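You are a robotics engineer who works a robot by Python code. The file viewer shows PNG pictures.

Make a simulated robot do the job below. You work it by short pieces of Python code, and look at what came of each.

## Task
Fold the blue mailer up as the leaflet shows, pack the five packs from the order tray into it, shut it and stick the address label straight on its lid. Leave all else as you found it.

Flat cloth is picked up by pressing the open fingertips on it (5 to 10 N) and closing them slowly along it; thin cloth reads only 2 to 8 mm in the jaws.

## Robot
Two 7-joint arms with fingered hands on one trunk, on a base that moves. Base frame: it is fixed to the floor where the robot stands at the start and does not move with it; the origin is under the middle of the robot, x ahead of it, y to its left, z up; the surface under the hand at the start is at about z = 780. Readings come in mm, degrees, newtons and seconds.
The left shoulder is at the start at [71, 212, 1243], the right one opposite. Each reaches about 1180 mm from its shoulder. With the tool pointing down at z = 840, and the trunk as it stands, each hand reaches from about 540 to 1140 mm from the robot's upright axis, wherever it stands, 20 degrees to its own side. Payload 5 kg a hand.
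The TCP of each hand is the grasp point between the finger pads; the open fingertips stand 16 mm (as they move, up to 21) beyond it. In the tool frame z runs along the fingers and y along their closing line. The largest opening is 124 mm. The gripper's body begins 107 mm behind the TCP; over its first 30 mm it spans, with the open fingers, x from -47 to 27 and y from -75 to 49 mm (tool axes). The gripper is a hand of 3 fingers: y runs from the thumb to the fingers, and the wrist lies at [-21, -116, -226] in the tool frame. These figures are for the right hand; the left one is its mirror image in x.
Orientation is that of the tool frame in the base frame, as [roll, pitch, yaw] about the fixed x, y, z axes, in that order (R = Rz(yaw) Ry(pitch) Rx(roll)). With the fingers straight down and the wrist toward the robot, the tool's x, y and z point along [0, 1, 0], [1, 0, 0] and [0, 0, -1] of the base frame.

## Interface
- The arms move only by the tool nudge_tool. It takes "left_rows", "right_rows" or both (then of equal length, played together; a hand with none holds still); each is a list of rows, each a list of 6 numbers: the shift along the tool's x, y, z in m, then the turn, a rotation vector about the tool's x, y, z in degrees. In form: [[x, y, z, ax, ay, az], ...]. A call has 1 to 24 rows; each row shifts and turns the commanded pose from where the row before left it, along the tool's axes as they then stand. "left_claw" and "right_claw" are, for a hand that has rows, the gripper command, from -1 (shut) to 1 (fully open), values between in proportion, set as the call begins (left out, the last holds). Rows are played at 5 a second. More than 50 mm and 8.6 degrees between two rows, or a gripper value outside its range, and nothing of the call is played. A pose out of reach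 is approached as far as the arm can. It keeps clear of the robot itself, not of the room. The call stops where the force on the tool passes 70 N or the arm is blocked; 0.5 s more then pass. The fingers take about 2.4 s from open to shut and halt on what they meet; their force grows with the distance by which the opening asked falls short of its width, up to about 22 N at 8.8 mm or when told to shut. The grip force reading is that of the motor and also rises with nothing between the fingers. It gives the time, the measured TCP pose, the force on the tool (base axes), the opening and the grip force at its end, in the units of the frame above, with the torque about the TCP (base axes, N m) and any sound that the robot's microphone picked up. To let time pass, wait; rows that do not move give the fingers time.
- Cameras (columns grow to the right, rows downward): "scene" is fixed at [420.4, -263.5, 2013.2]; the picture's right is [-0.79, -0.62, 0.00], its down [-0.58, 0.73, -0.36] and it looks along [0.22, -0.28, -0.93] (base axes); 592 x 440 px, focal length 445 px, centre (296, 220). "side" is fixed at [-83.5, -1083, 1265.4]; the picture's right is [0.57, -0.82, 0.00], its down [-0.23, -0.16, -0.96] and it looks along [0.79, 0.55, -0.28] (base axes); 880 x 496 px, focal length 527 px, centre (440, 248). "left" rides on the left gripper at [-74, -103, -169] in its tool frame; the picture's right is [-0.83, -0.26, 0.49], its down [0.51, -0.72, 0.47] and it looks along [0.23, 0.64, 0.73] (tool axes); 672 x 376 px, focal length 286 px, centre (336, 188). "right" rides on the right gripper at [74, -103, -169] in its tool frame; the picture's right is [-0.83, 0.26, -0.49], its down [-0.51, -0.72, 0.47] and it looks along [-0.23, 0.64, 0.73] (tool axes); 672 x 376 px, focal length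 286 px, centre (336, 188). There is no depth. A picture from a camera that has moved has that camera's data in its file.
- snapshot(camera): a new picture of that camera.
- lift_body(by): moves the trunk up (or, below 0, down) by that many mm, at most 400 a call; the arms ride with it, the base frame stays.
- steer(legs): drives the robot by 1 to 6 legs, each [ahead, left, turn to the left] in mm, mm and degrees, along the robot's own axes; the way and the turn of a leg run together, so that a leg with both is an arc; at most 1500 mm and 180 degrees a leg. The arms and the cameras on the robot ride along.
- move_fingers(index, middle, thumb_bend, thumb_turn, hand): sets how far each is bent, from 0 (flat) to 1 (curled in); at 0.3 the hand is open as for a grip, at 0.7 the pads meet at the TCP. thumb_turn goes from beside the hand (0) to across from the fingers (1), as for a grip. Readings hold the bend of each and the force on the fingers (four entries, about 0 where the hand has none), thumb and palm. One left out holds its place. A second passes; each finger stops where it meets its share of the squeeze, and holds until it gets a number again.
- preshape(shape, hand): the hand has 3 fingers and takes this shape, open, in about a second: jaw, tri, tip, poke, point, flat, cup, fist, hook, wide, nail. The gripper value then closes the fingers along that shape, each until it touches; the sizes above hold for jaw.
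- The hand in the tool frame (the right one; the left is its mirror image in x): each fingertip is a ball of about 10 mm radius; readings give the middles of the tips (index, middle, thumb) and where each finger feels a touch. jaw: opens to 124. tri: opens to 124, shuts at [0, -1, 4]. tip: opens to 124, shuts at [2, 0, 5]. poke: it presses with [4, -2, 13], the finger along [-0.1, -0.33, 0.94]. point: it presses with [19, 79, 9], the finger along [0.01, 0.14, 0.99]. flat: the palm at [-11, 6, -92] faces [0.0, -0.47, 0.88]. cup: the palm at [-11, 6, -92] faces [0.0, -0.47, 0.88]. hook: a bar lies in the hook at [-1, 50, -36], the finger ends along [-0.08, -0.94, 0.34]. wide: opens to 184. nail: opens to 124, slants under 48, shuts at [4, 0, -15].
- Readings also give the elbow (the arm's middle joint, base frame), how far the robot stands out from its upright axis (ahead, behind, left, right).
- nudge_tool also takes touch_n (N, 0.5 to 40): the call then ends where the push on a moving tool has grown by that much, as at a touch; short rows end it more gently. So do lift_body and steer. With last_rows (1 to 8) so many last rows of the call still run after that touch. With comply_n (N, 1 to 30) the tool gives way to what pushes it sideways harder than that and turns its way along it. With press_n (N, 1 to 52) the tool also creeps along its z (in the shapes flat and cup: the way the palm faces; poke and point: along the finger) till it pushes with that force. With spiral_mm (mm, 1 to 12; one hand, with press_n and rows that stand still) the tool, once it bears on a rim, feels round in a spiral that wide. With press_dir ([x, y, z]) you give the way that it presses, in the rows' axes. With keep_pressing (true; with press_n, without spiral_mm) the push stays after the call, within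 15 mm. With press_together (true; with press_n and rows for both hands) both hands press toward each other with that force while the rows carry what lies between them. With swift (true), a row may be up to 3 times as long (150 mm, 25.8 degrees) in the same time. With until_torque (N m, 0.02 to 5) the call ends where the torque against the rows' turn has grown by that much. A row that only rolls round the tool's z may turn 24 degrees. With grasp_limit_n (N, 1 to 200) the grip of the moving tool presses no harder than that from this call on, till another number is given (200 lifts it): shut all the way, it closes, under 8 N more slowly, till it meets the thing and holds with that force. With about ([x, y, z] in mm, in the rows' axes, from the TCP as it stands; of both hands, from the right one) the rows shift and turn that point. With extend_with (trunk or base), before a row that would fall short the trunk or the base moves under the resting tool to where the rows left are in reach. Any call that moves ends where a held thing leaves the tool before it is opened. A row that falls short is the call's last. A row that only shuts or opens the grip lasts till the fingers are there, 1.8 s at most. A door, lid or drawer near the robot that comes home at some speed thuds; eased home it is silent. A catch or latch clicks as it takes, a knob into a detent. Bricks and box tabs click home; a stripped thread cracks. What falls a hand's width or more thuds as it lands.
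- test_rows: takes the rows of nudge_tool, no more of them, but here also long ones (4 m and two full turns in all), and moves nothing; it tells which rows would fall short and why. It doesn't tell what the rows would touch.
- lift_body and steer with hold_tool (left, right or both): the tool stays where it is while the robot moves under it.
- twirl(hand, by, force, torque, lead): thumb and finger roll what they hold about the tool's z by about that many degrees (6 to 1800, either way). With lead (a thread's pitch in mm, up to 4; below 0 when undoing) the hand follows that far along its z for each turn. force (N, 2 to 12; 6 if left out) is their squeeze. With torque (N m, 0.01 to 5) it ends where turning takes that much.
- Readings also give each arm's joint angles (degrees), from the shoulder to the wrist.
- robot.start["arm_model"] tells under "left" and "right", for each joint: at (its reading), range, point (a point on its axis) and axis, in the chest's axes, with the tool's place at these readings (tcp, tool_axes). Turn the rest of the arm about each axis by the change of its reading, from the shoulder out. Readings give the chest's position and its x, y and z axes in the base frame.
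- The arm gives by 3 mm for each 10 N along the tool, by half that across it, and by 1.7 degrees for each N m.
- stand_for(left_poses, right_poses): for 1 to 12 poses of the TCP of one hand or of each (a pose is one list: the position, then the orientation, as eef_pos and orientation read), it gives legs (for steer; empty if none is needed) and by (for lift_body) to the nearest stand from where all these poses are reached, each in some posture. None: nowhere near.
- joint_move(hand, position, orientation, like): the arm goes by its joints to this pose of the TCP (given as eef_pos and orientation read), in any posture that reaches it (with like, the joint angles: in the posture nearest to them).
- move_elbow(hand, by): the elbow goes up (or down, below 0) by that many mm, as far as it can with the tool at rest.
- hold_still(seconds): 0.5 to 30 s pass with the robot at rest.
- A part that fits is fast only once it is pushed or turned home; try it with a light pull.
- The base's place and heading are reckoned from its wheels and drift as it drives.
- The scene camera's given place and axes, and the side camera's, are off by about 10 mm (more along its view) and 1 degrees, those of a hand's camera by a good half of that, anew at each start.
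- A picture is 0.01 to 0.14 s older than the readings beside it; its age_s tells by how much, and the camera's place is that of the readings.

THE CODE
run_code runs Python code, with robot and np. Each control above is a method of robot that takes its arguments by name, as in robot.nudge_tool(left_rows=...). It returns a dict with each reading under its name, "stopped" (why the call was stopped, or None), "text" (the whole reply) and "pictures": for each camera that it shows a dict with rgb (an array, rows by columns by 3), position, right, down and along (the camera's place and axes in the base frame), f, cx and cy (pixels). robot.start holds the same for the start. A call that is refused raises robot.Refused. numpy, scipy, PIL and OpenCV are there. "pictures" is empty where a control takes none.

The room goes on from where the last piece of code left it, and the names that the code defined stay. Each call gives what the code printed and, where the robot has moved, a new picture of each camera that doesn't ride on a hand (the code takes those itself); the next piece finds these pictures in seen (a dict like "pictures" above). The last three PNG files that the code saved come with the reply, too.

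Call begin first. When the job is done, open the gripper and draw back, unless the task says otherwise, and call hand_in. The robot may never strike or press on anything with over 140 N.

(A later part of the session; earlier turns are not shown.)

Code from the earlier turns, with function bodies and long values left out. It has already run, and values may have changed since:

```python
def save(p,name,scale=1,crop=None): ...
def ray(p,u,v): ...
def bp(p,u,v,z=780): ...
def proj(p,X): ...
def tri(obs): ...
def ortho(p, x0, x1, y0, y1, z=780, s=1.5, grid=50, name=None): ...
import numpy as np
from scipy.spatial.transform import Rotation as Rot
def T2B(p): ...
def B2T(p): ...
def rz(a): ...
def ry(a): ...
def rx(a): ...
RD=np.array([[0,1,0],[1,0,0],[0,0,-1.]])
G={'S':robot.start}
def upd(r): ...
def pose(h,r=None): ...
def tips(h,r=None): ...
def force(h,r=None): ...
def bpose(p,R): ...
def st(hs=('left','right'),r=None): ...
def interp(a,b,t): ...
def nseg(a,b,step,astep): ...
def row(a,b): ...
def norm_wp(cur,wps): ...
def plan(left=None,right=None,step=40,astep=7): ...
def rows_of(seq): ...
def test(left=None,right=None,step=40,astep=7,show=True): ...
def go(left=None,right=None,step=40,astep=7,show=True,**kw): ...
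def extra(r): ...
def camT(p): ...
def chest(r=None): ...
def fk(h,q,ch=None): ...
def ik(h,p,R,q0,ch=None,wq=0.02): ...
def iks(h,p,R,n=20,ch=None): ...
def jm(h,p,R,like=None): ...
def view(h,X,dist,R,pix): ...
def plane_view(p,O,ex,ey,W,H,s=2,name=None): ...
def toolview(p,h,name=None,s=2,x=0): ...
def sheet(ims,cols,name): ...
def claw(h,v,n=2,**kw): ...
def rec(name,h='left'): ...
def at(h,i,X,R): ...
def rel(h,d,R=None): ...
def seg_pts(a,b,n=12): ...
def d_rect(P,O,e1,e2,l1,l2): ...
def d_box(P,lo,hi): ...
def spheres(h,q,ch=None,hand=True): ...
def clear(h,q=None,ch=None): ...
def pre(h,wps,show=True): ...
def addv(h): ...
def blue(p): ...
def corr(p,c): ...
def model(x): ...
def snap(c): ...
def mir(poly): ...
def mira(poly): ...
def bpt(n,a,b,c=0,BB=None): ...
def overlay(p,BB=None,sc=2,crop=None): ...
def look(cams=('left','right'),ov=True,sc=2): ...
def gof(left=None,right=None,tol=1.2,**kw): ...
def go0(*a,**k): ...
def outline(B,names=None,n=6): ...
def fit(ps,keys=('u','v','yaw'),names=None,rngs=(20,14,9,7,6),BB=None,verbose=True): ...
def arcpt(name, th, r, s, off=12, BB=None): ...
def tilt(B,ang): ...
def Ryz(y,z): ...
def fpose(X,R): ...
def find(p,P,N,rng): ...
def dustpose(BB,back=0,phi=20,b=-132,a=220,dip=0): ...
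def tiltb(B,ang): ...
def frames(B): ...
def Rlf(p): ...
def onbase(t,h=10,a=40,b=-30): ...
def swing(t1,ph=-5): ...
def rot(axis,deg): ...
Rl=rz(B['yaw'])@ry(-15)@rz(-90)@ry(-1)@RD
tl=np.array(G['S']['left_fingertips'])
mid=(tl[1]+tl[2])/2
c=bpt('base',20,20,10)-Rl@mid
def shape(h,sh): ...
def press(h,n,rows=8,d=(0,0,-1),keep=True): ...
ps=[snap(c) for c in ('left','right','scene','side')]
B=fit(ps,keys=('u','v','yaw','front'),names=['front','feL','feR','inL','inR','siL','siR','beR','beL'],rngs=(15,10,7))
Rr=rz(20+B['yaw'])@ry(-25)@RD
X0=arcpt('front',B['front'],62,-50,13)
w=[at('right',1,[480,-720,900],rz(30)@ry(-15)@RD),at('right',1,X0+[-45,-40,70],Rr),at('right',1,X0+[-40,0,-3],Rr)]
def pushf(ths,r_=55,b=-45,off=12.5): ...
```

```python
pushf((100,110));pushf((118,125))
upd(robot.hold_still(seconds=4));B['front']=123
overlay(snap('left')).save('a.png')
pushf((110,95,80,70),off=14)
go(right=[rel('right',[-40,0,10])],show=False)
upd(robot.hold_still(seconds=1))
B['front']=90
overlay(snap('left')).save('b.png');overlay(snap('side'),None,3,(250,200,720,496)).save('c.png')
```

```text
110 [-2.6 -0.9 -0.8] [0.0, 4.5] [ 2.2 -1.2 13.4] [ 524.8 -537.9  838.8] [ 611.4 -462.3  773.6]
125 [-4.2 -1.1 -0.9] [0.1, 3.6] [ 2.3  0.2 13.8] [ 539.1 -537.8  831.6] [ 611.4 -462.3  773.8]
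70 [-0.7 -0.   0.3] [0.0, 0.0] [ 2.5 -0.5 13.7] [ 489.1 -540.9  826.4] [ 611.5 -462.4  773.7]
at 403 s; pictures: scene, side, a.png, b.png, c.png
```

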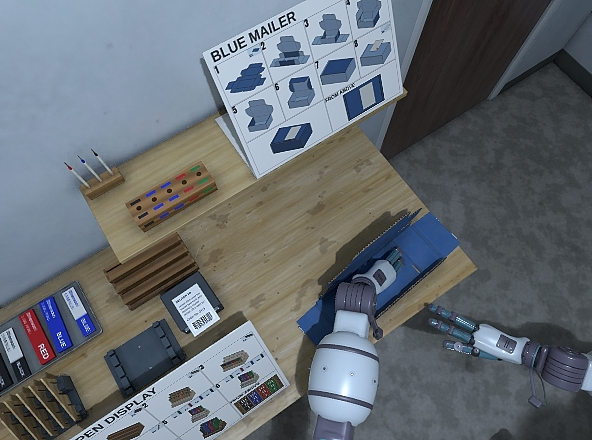

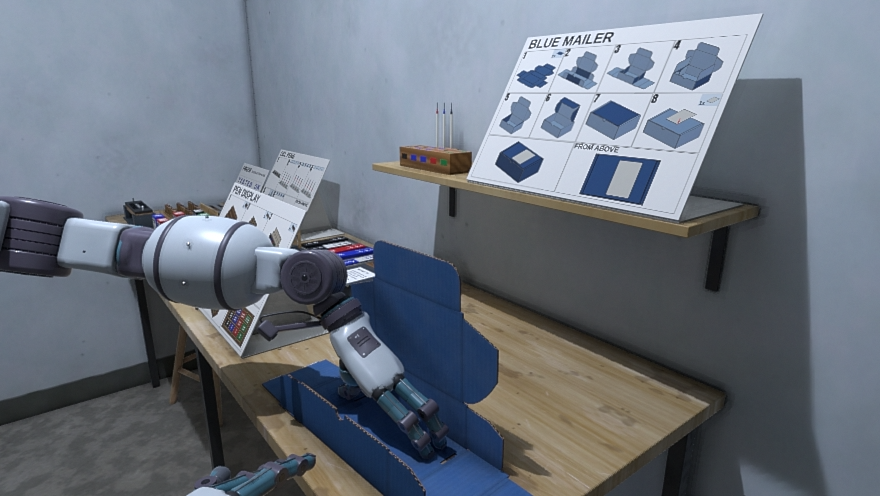

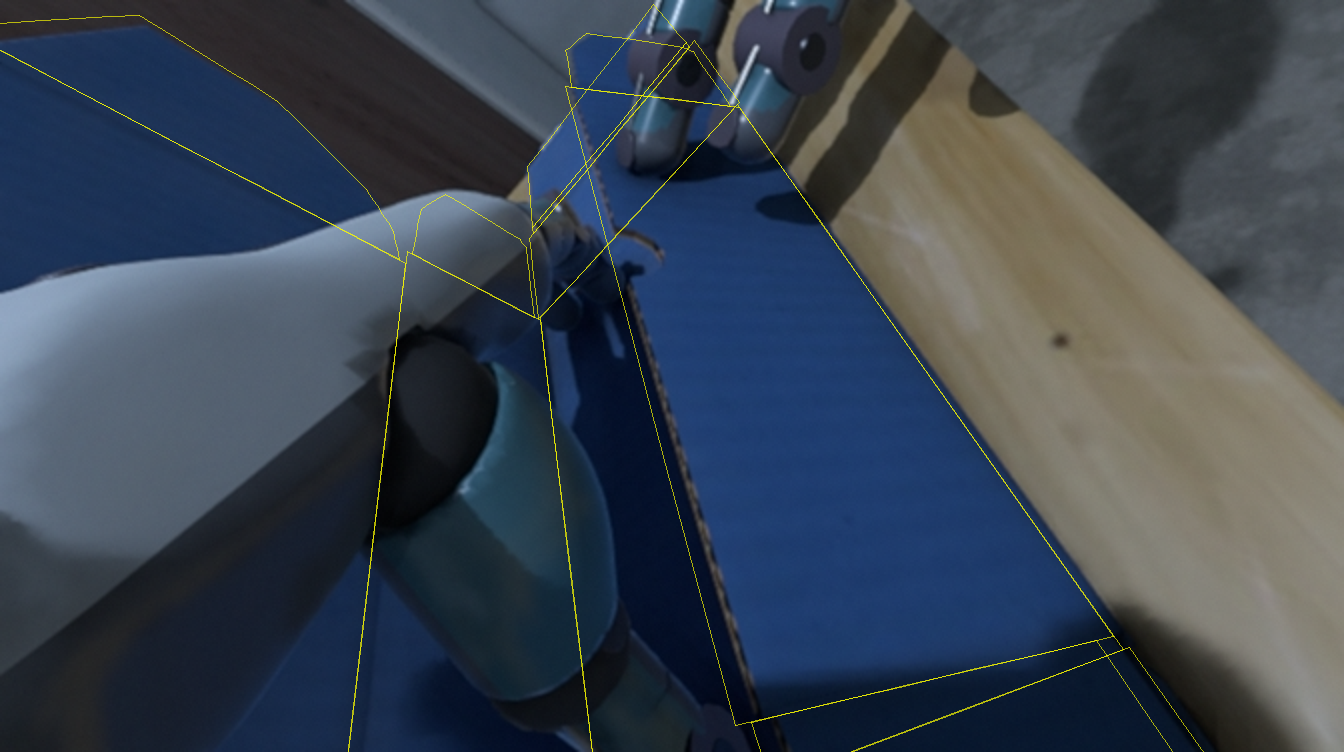

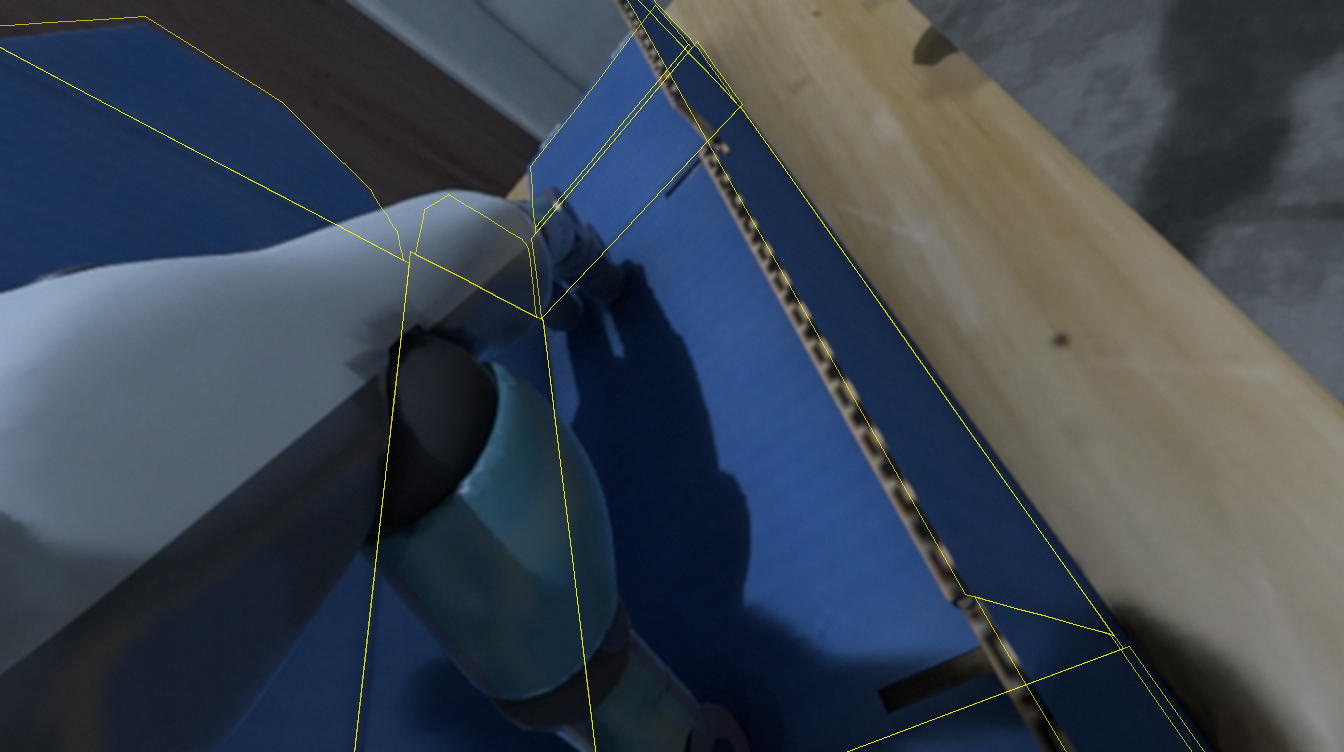

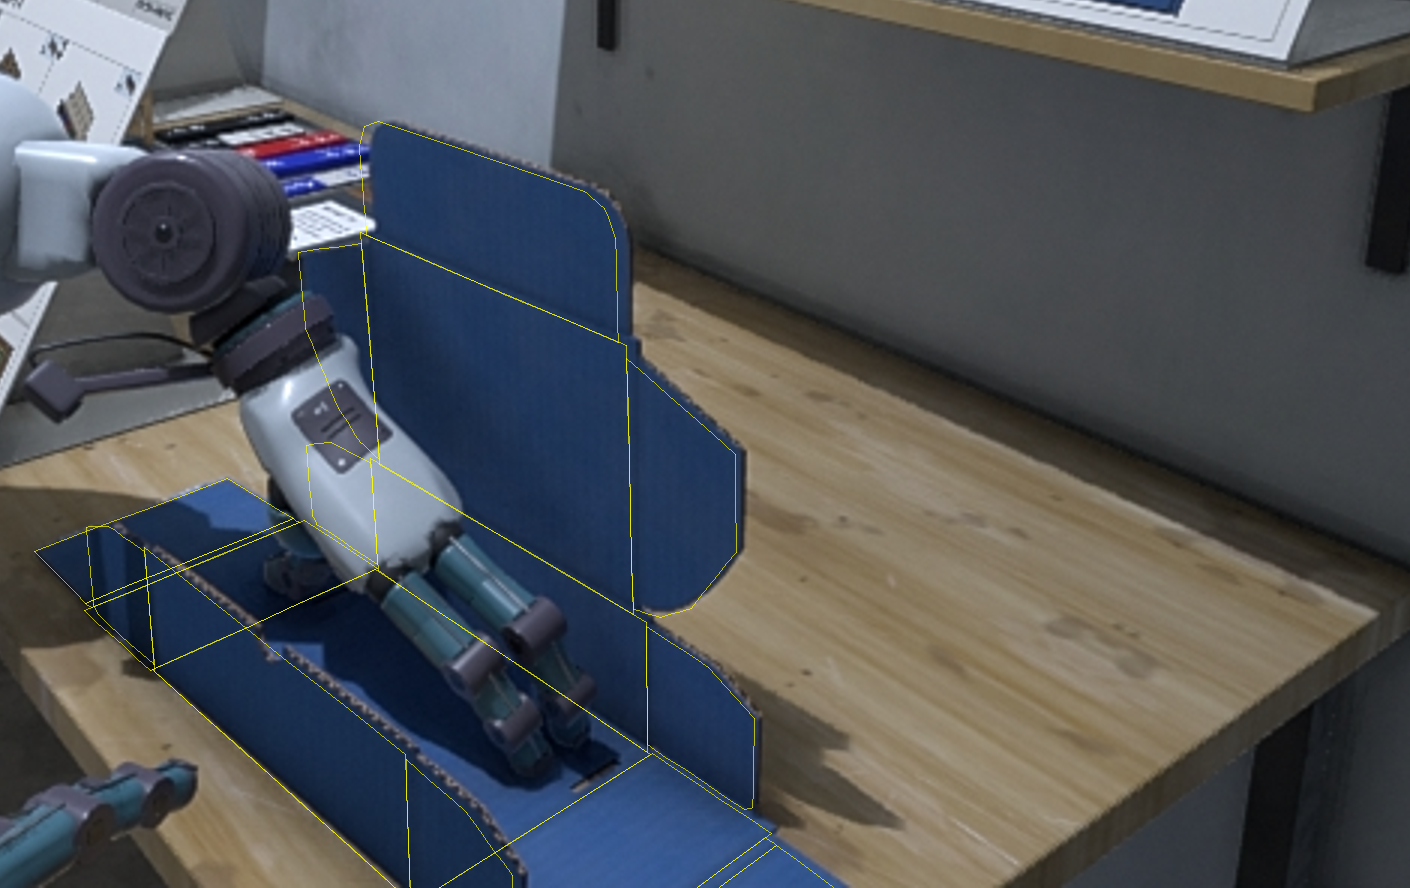

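```python
B.update(front=91,back=91,lid=0.5,u=B['u']+0.7)
ev=rz(B['yaw'])@[0,1,0];eu=rz(B['yaw'])@[1,0,0]
go(left=[rel('left',[0,0,20])],step=10,show=False)
go(left=[rel('left',ev*55-eu*15)],show=False);go(left=[rel('left',[0,0,-14])],show=False)
press('left',12);print(tips('left'),clear('left'))
go(right=[rel('right',[-20,-60,60]),([480,-780,900],rz(60)@ry(-15)@RD)],show=False)
shape('right','point');print(G['S']['right_fingertips'])
def earpt(n,th,r=50,h=25,off=12.5):
    return arcpt(n,th,r,(69+h)*(1 if n[0]=='b' else -1),off)
def Rp(yaw,p=15): return rz(B['yaw']+yaw)@ry(-p)@RD
X=earpt('beR',0,50,25,20);print(X)
w=[at('right',0,X-ev*70+[0,0,40],Rp(95)),at('right',0,X-ev*50,Rp(95)),at('right',0,X,Rp(95))]
pre('right',w);gof(right=w,step=20)
look(('right','side'))
```

```text
off target left 8.2 0.6
  off target left 3.2 0.4
L p [ 591.5 -409.   772.6] y [0.1, -1.0, 0.02] z [0.26, 0.01, -0.97] F [-1.7  0.2 12.9] w 183.4 g 0.2 ff [4.6, 0.1, 0.1, 0.0, 7.9, 0.0] elb [ 213.   -5. 1046.] q [85, 39, -73, 86, 84, -48, -52]
[[ 588.9 -511.2  791.8]
 [ 612.3 -509.9  795.6]
 [ 575.8 -305.   791. ]] {'pen': 113, 'shelf': 288, 'leaf': 304, 'table': 65}
[[19.0, 77.5, 0.1], [-14.2, -9.2, -69.8], [22.4, 38.3, -32.3]]
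[ 684.5 -635.9  807.3]
pre right {'pen': 576, 'shelf': 145, 'leaf': 174, 'table': 84} ikerr 32.4 q [  97.   14.  -56.    9.  108.  -91. -111.]
   >> right hand out of reach, approached as far as the arm can: row 12 (row 12: the arm is stretched; short by 8.0 mm and 1.0 degrees)
  off target right 87.4 4.2
   >> right hand out of reach, approached as far as the arm can: row 1 (row 1: the arm is stretched; short by 24.0 mm and 1.0 degrees)
  off target right 83.4 4.3
   >> right hand out of reach, approached as far as the arm can: row 1 (row 1: the arm is stretched; short by 20.0 mm and 1.0 degrees)
  off target right 75.2 3.8
R p [ 695.3 -765.1  830.2] y [-0.1, 0.96, 0.26] z [-0.03, 0.26, -0.97] F [0.1 0.3 0.8] w 0.0 g 0.2 ff [0.0, 0.0, 0.1, 0.1, 0.0, 0.0] elb [ 317. -827. 1125.] q [98, 18, -46, 10, 99, -96, -109]
at 416 s; pictures: scene, side, right.png, side.png
```

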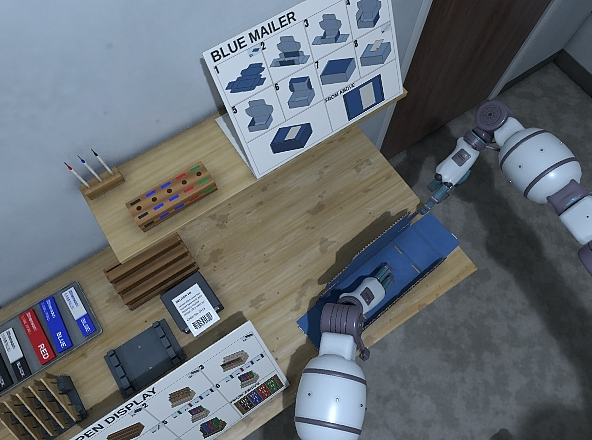

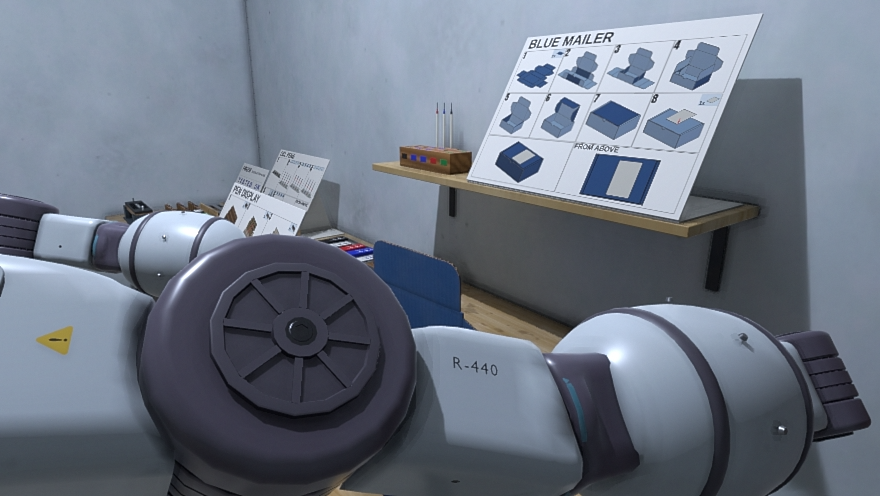

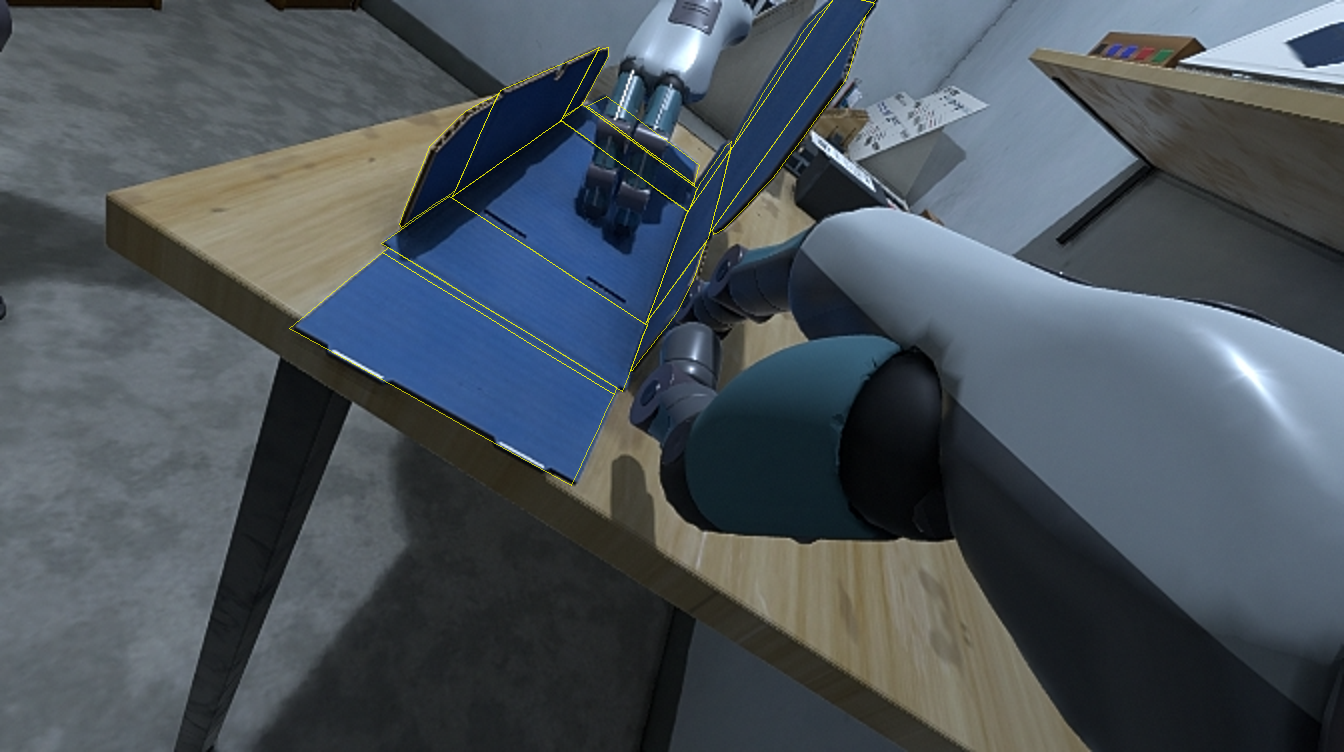

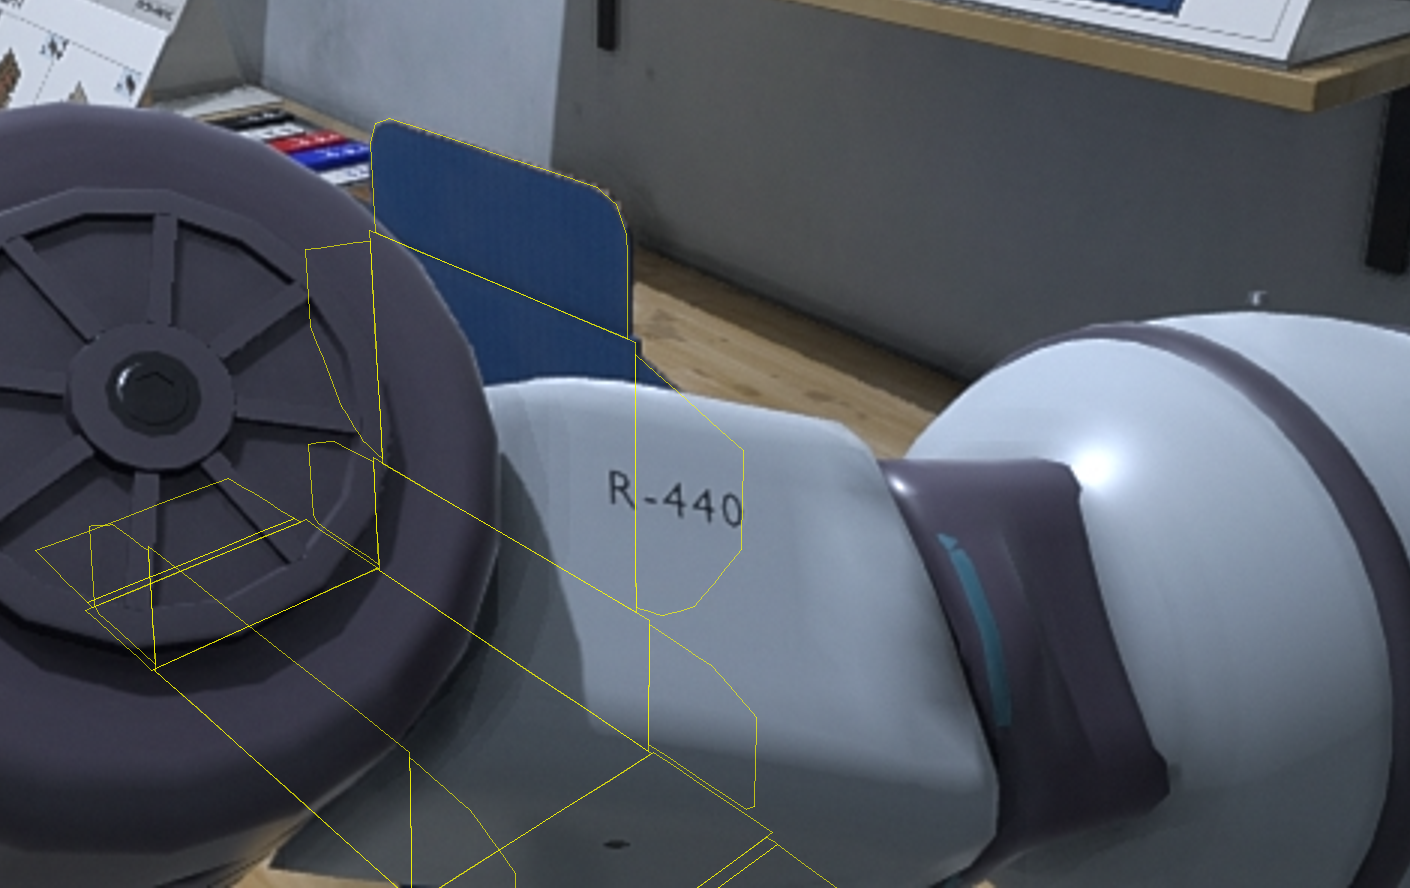

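```python
X=earpt('beR',0,55,25,20)
w=[at('right',0,X-ev*35+[8,0,25],Rp(74)),at('right',0,X,Rp(74))]
arc=[at('right',0,earpt('beR',t,r_),Rp(y)) for t,r_,y in ((0,55,74),(15,54,72),(30,52,70),(45,50,66),(60,50,62),(75,50,60),(90,50,60),(108,50,60),(125,50,60))]
pre('right',w+arc);test(right=w+arc);
```

```text
pre right {'pen': 512, 'shelf': 195, 'leaf': 220, 'table': 77} ikerr 0.0 q [ 66.  39. -43.  84.  88. -55. -48.]
every row is in reach
right fingertips at the last pose, as now bent (base frame): [[418.0, -727.0, 805.0], [373.0, -824.0, 850.0], [383.0, -759.0, 826.0]]
at 416 s; pictures: scene, side
```

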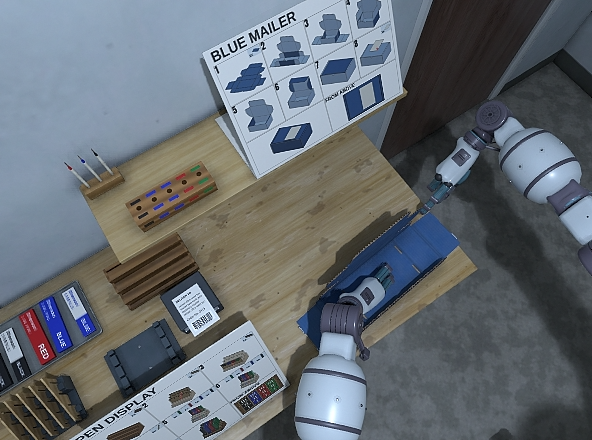

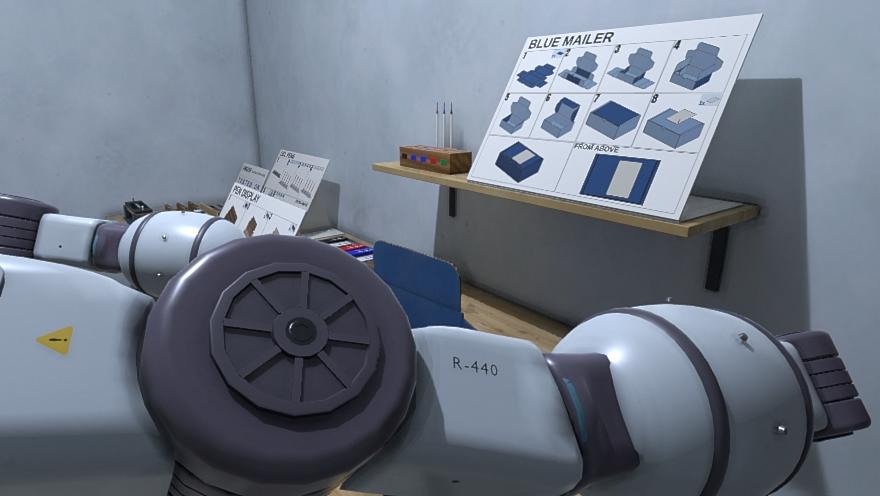

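```python
gof(right=w,step=15,show=False)
go(right=arc[:5],step=5,astep=3)
B['beR']=60
look(('right','left'))
```

```text
R p [ 614.3 -702.9  784.8] y [0.39, 0.89, 0.26] z [0.1, 0.23, -0.97] F [ 0.7 -0.9  0.3] w 0.0 g 0.0 ff [1.5, 0.0, 0.1, 0.0, 0.1, 0.0] elb [ 141. -997.  986.] q [69, 41, -44, 77, 96, -57, -57]
at 424 s; pictures: scene, side, right.png, left.png
```

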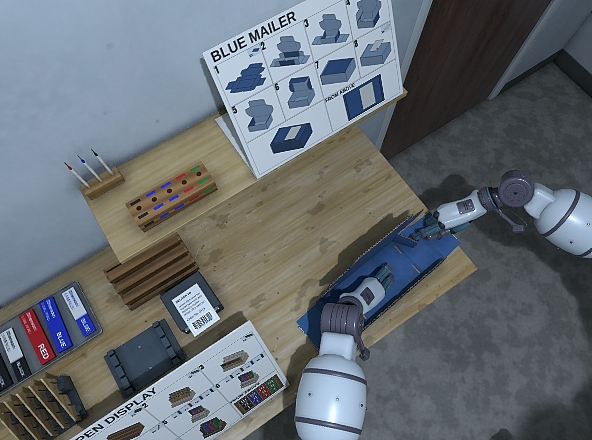

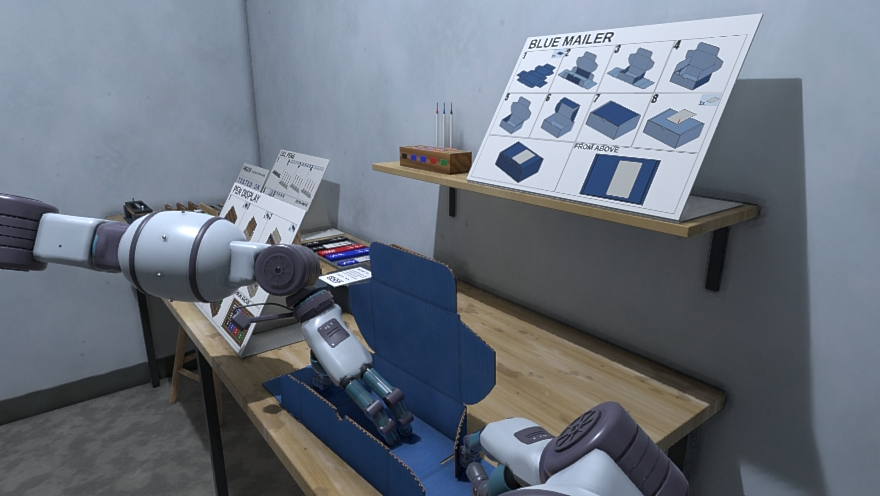

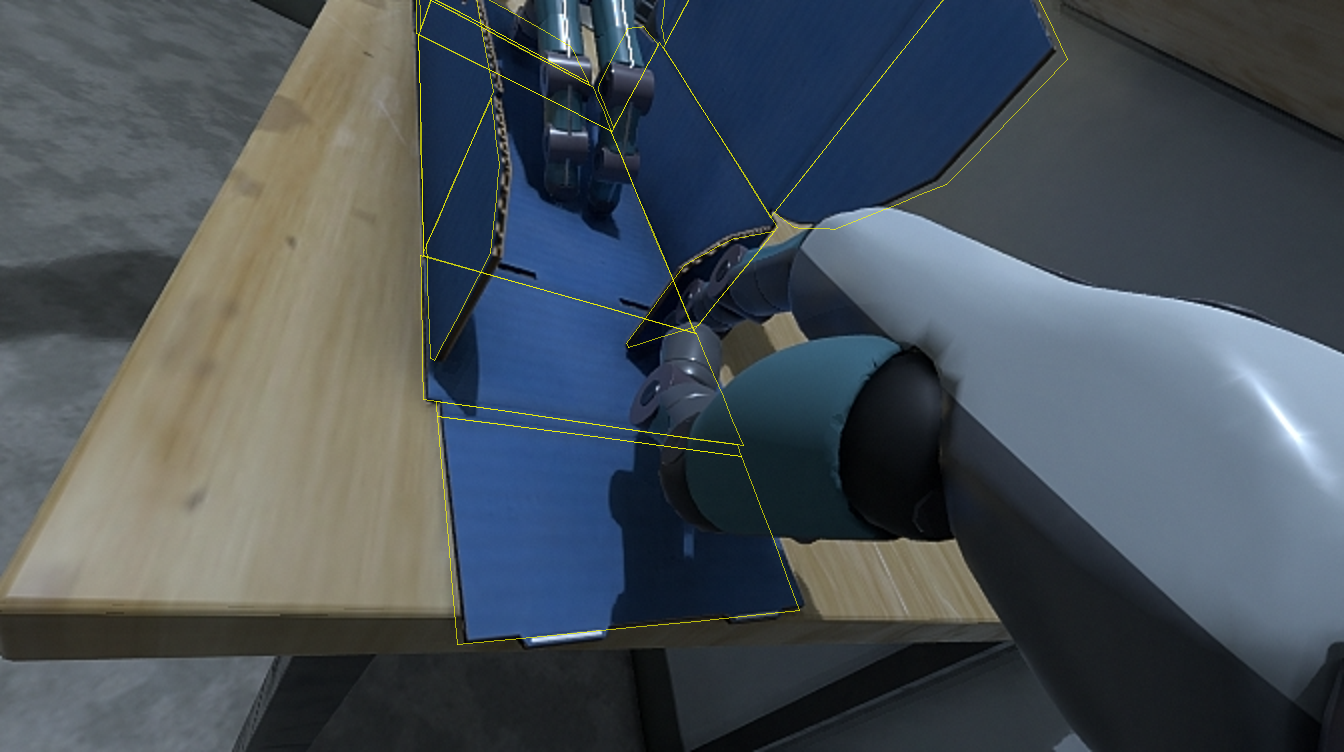

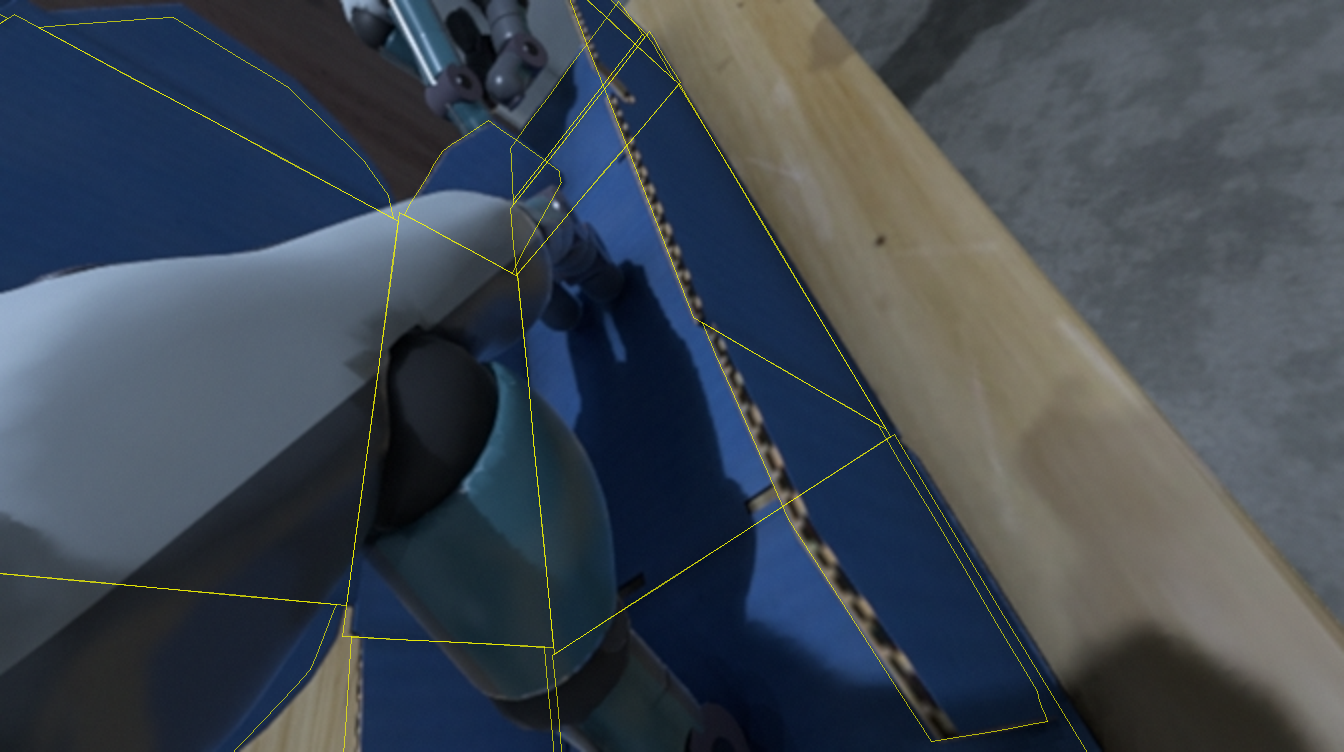

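```python
go(right=arc[5:],step=5,astep=3)
upd(robot.hold_still(seconds=3))
B['beR']=125;overlay(snap('right')).save('a.png')
go(right=[at('right',0,earpt('beR',t,50,25,14),Rp(60)) for t in (108,90,70)],step=6,show=False)
upd(robot.hold_still(seconds=1))
B['beR']=92;overlay(snap('right')).save('b.png');overlay(snap('scene'),None,4,(300,180,480,340)).save('c.png')
```

```text
R p [ 595.7 -650.   786.3] y [0.41, 0.88, 0.26] z [0.11, 0.23, -0.97] F [ 0.2 -0.8  1.3] w 0.0 g 0.1 ff [1.0, 0.0, 0.1, 0.1, 0.1, 0.0] elb [ 141. -995.  976.] q [68, 41, -46, 84, 91, -53, -49]
at 434 s; pictures: scene, side, a.png, b.png, c.png
```

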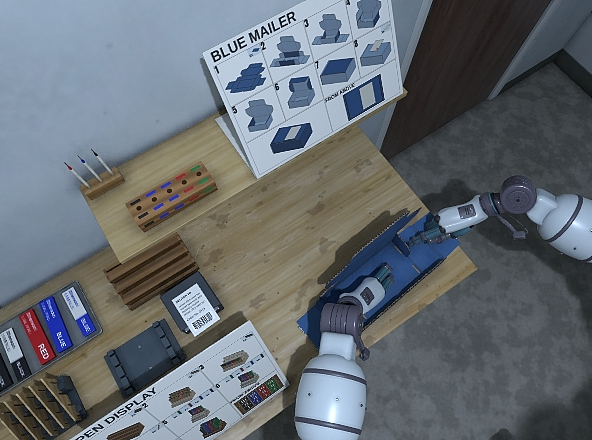

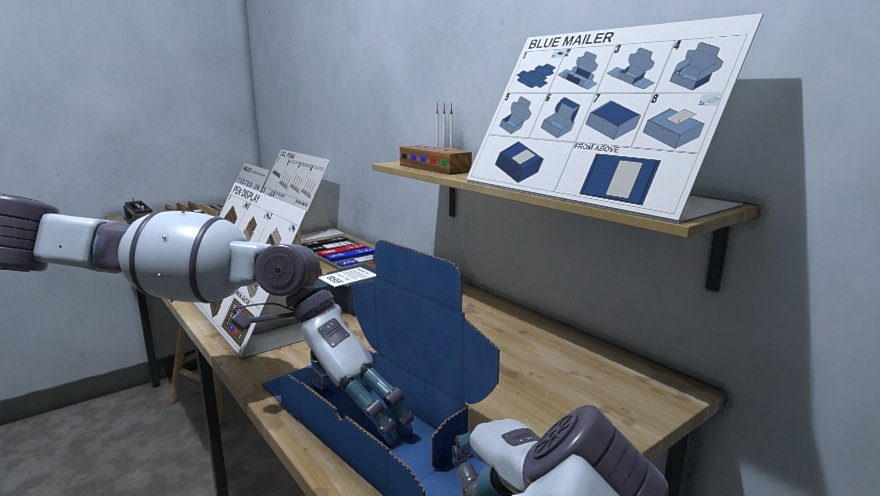

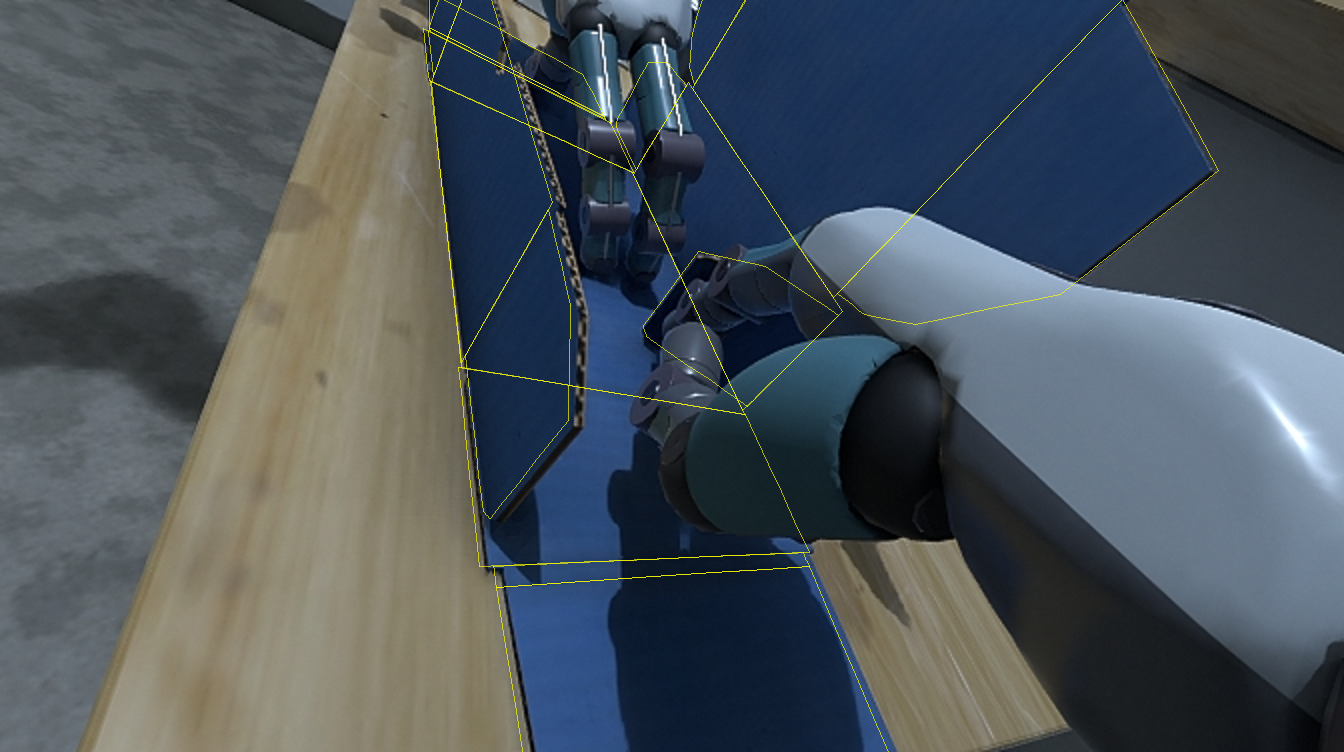

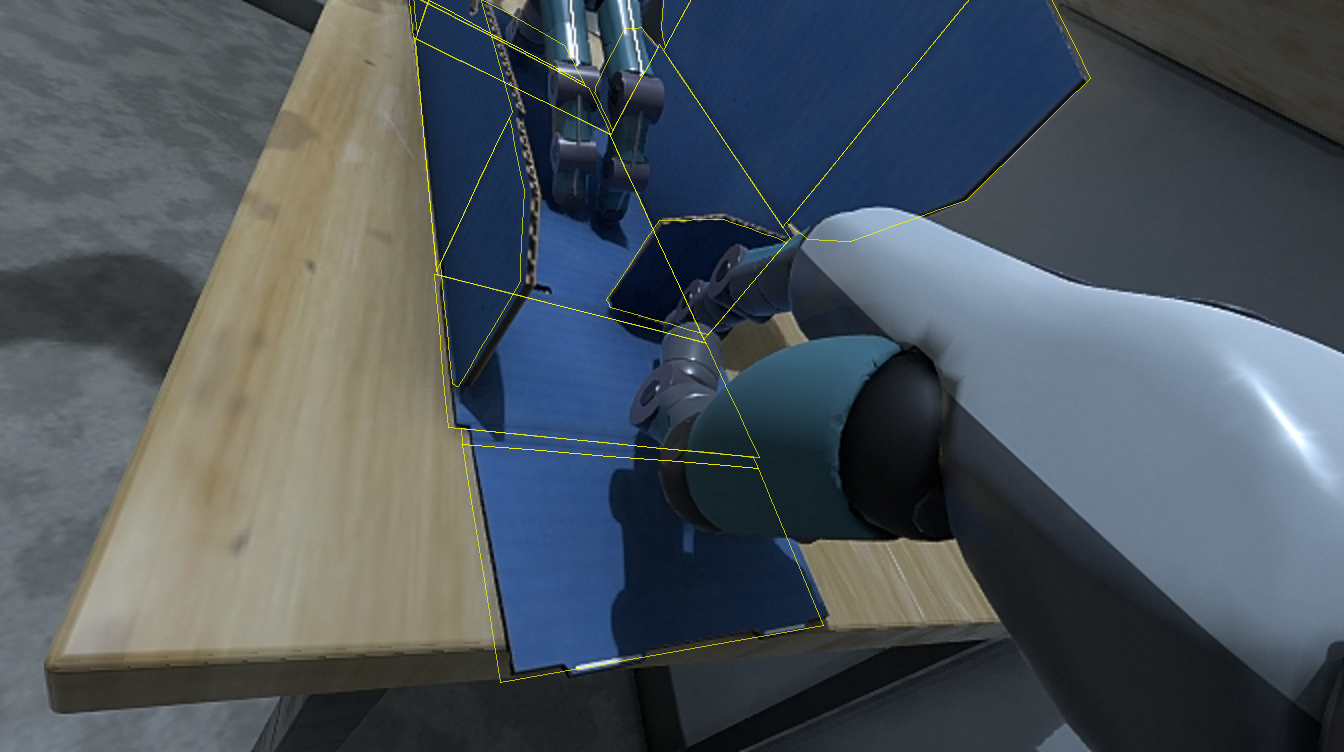

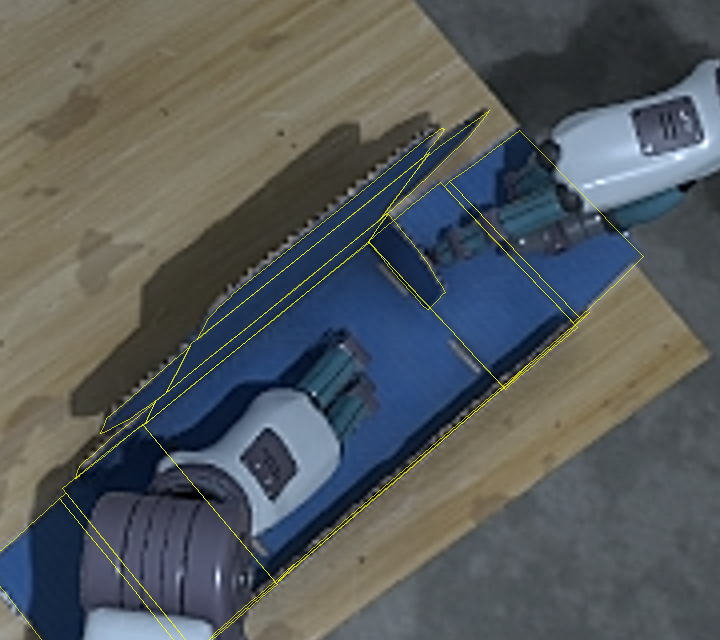

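```python
def bw(a,b,h): return bpt('base',a,b,h)
w=[at('right',0,bw(15,-205,35),Rp(60)),at('right',0,bw(-95,-205,35),Rp(60)),at('right',0,earpt('feR',0,50,25,20),Rp(60))]
arc=[at('right',0,earpt('feR',t),Rp(y)) for t,y in ((0,60),(15,60),(30,60),(45,62),(60,64),(75,66),(90,68),(108,70),(125,70))]
m,e=pre('right',w+arc)
assert e<2
gof(right=w,step=20,show=False)
go(right=arc,step=5,astep=3)
upd(robot.hold_still(seconds=3))
B['feR']=125;overlay(snap('right')).save('a.png')
go(right=[at('right',0,earpt('feR',t,50,25,14),Rp(70)) for t in (108,90,70)],step=6,show=False)
go(right=[at('right',0,bw(-10,-215,80),Rp(75,5))],show=False)
B['feR']=92;overlay(snap('right')).save('b.png');overlay(snap('scene'),None,4,(300,180,480,340)).save('c.png')
```

```text
pre right {'pen': 518, 'shelf': 300, 'leaf': 320, 'table': 76} ikerr 0.0 q [ 67.  41. -45.  83.  97. -60. -59.]
R p [ 569.8 -653.4  785.7] y [0.26, 0.93, 0.26] z [0.07, 0.25, -0.97] F [ 0.8 -0.7  0. ] w 0.0 g 0.1 ff [0.8, 0.0, 0.0, 0.0, 0.0, 0.1] elb [ 135. -997.  977.] q [68, 41, -45, 83, 96, -59, -58]
at 451 s; pictures: scene, side, a.png, b.png, c.png
```

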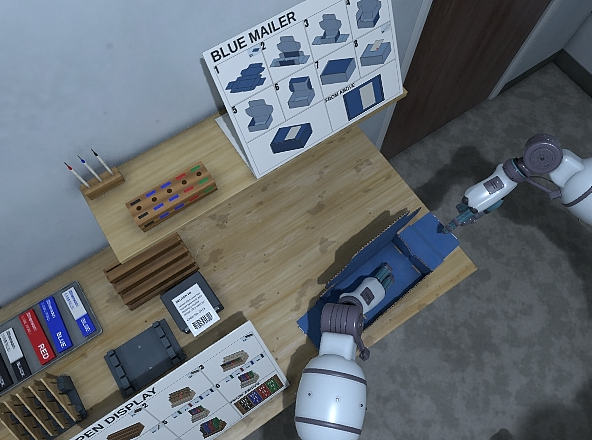

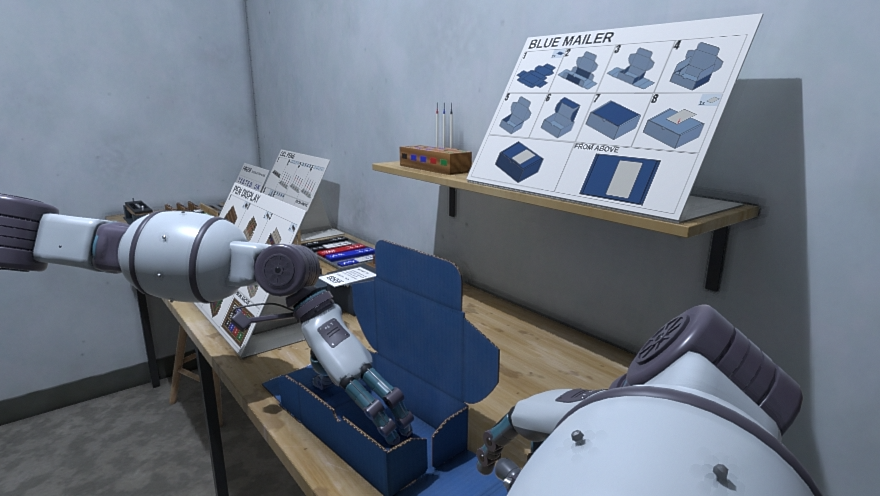

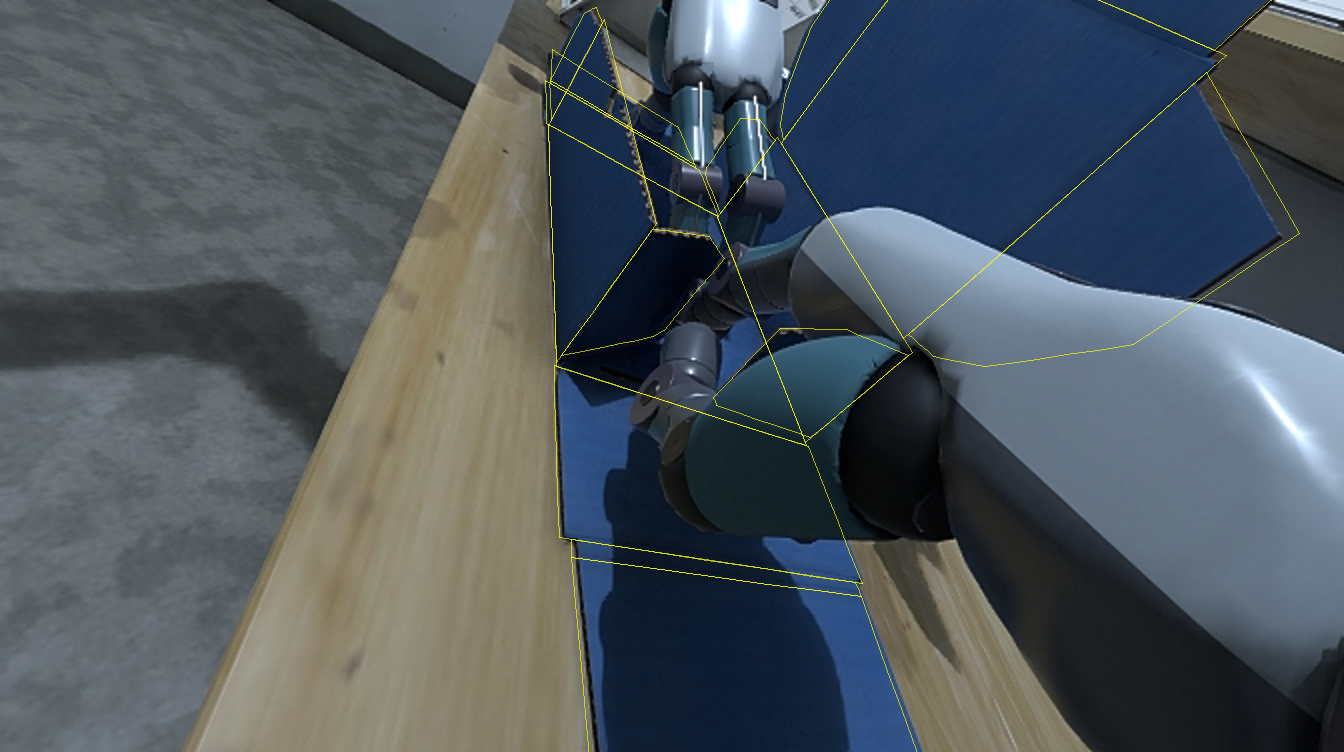

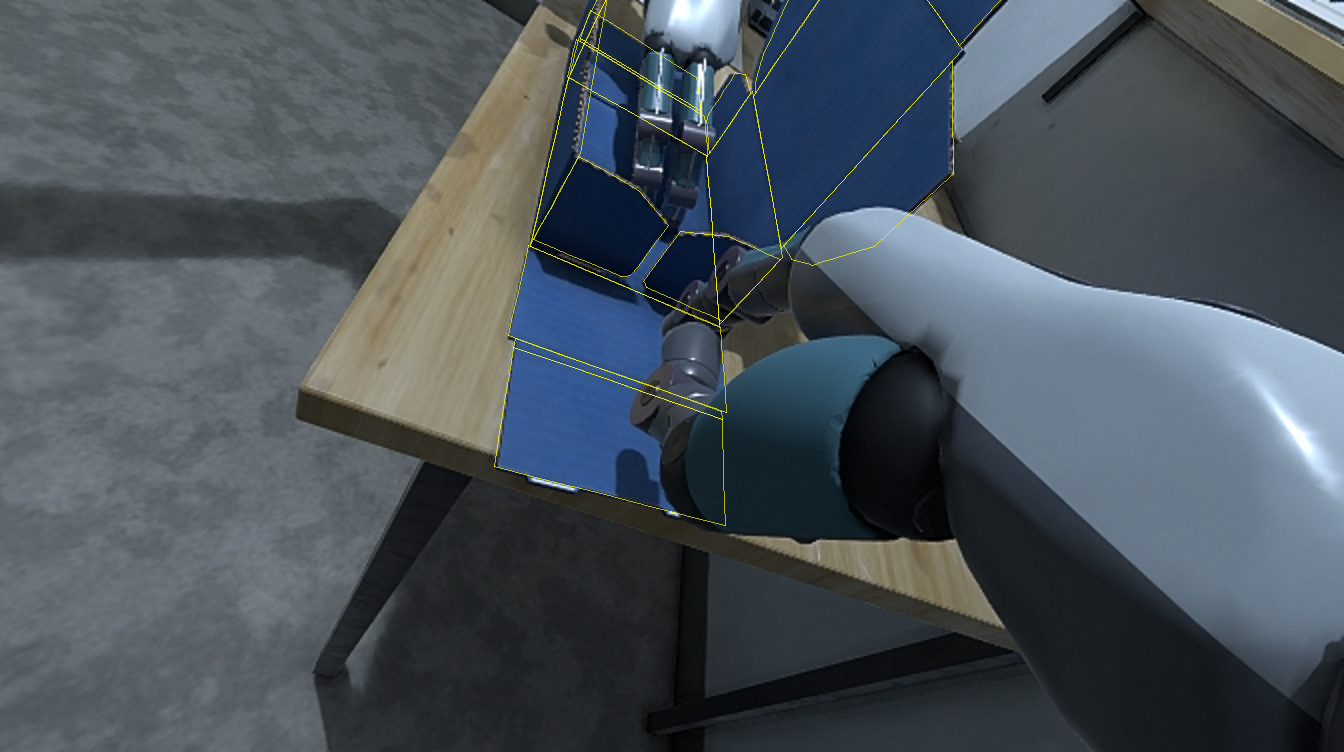

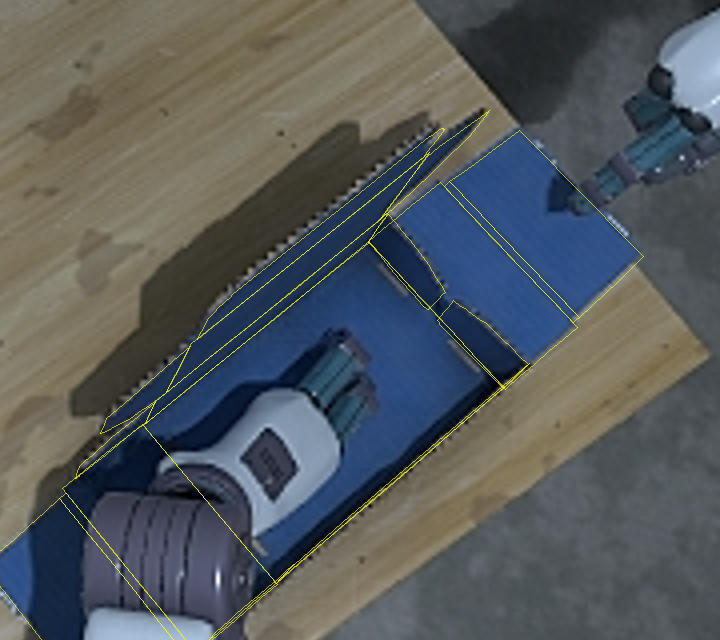

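```python
go(right=[([480,-830,930],rz(60)@ry(-10)@RD)],show=False)
def carry(h,B0,B1,p=None):
    R0,t0=frames(B0)['base'];R1,t1=frames(B1)['base'];p,R=p or pose(h)
    D=R1@R0.T;return (t1+D@(p-t0),D@R)
def slide(h,u,v,yaw,n=6):
    press(h,n,4,keep=False)
    R=pose(h)[1];B1=dict(B,u=u,v=v,yaw=yaw)
    go(**{h:[carry(h,B,B1)]},step=6,astep=1,press_n=n,press_dir=[float(x) for x in R.T@[0,0,-1.]])
    return B1
B1=slide('left',535,-555,7)
ps=[snap(c) for c in ('left','right','scene','side')]
G['wood']=False
B=fit(ps,keys=('u','v','yaw'),names=['front','feL','inL','inR','siL','siR','beL','duR','duL','tuck'],BB=B1,rngs=(20,15,10,7))
overlay(ps[1]).save('a.png');overlay(ps[0]).save('b.png')
```

```text
L p [ 591.  -411.4  774.9] y [0.1, -1.0, 0.01] z [0.26, 0.01, -0.97] F [-0.7  0.4  6.4] w 183.0 g 0.1 ff [2.2, 0.1, 0.0, 0.1, 4.9, 0.0] elb [ 208.   -5. 1048.] q [85, 39, -73, 87, 84, -48, -52]
L p [ 539.9 -475.5  775.3] y [0.13, -0.99, 0.01] z [0.26, 0.02, -0.97] F [1.1 0.1 6. ] w 182.9 g 0.2 ff [1.3, 0.0, 0.1, 0.0, 4.7, 0.0] elb [ 211.  -19. 1034.] q [84, 37, -75, 96, 71, -48, -34]
fit {'u': 545.7, 'v': -547.8, 'yaw': 10.1} [49, 87, 54, 72] 0.75
at 457 s; pictures: scene, side, a.png, b.png
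```

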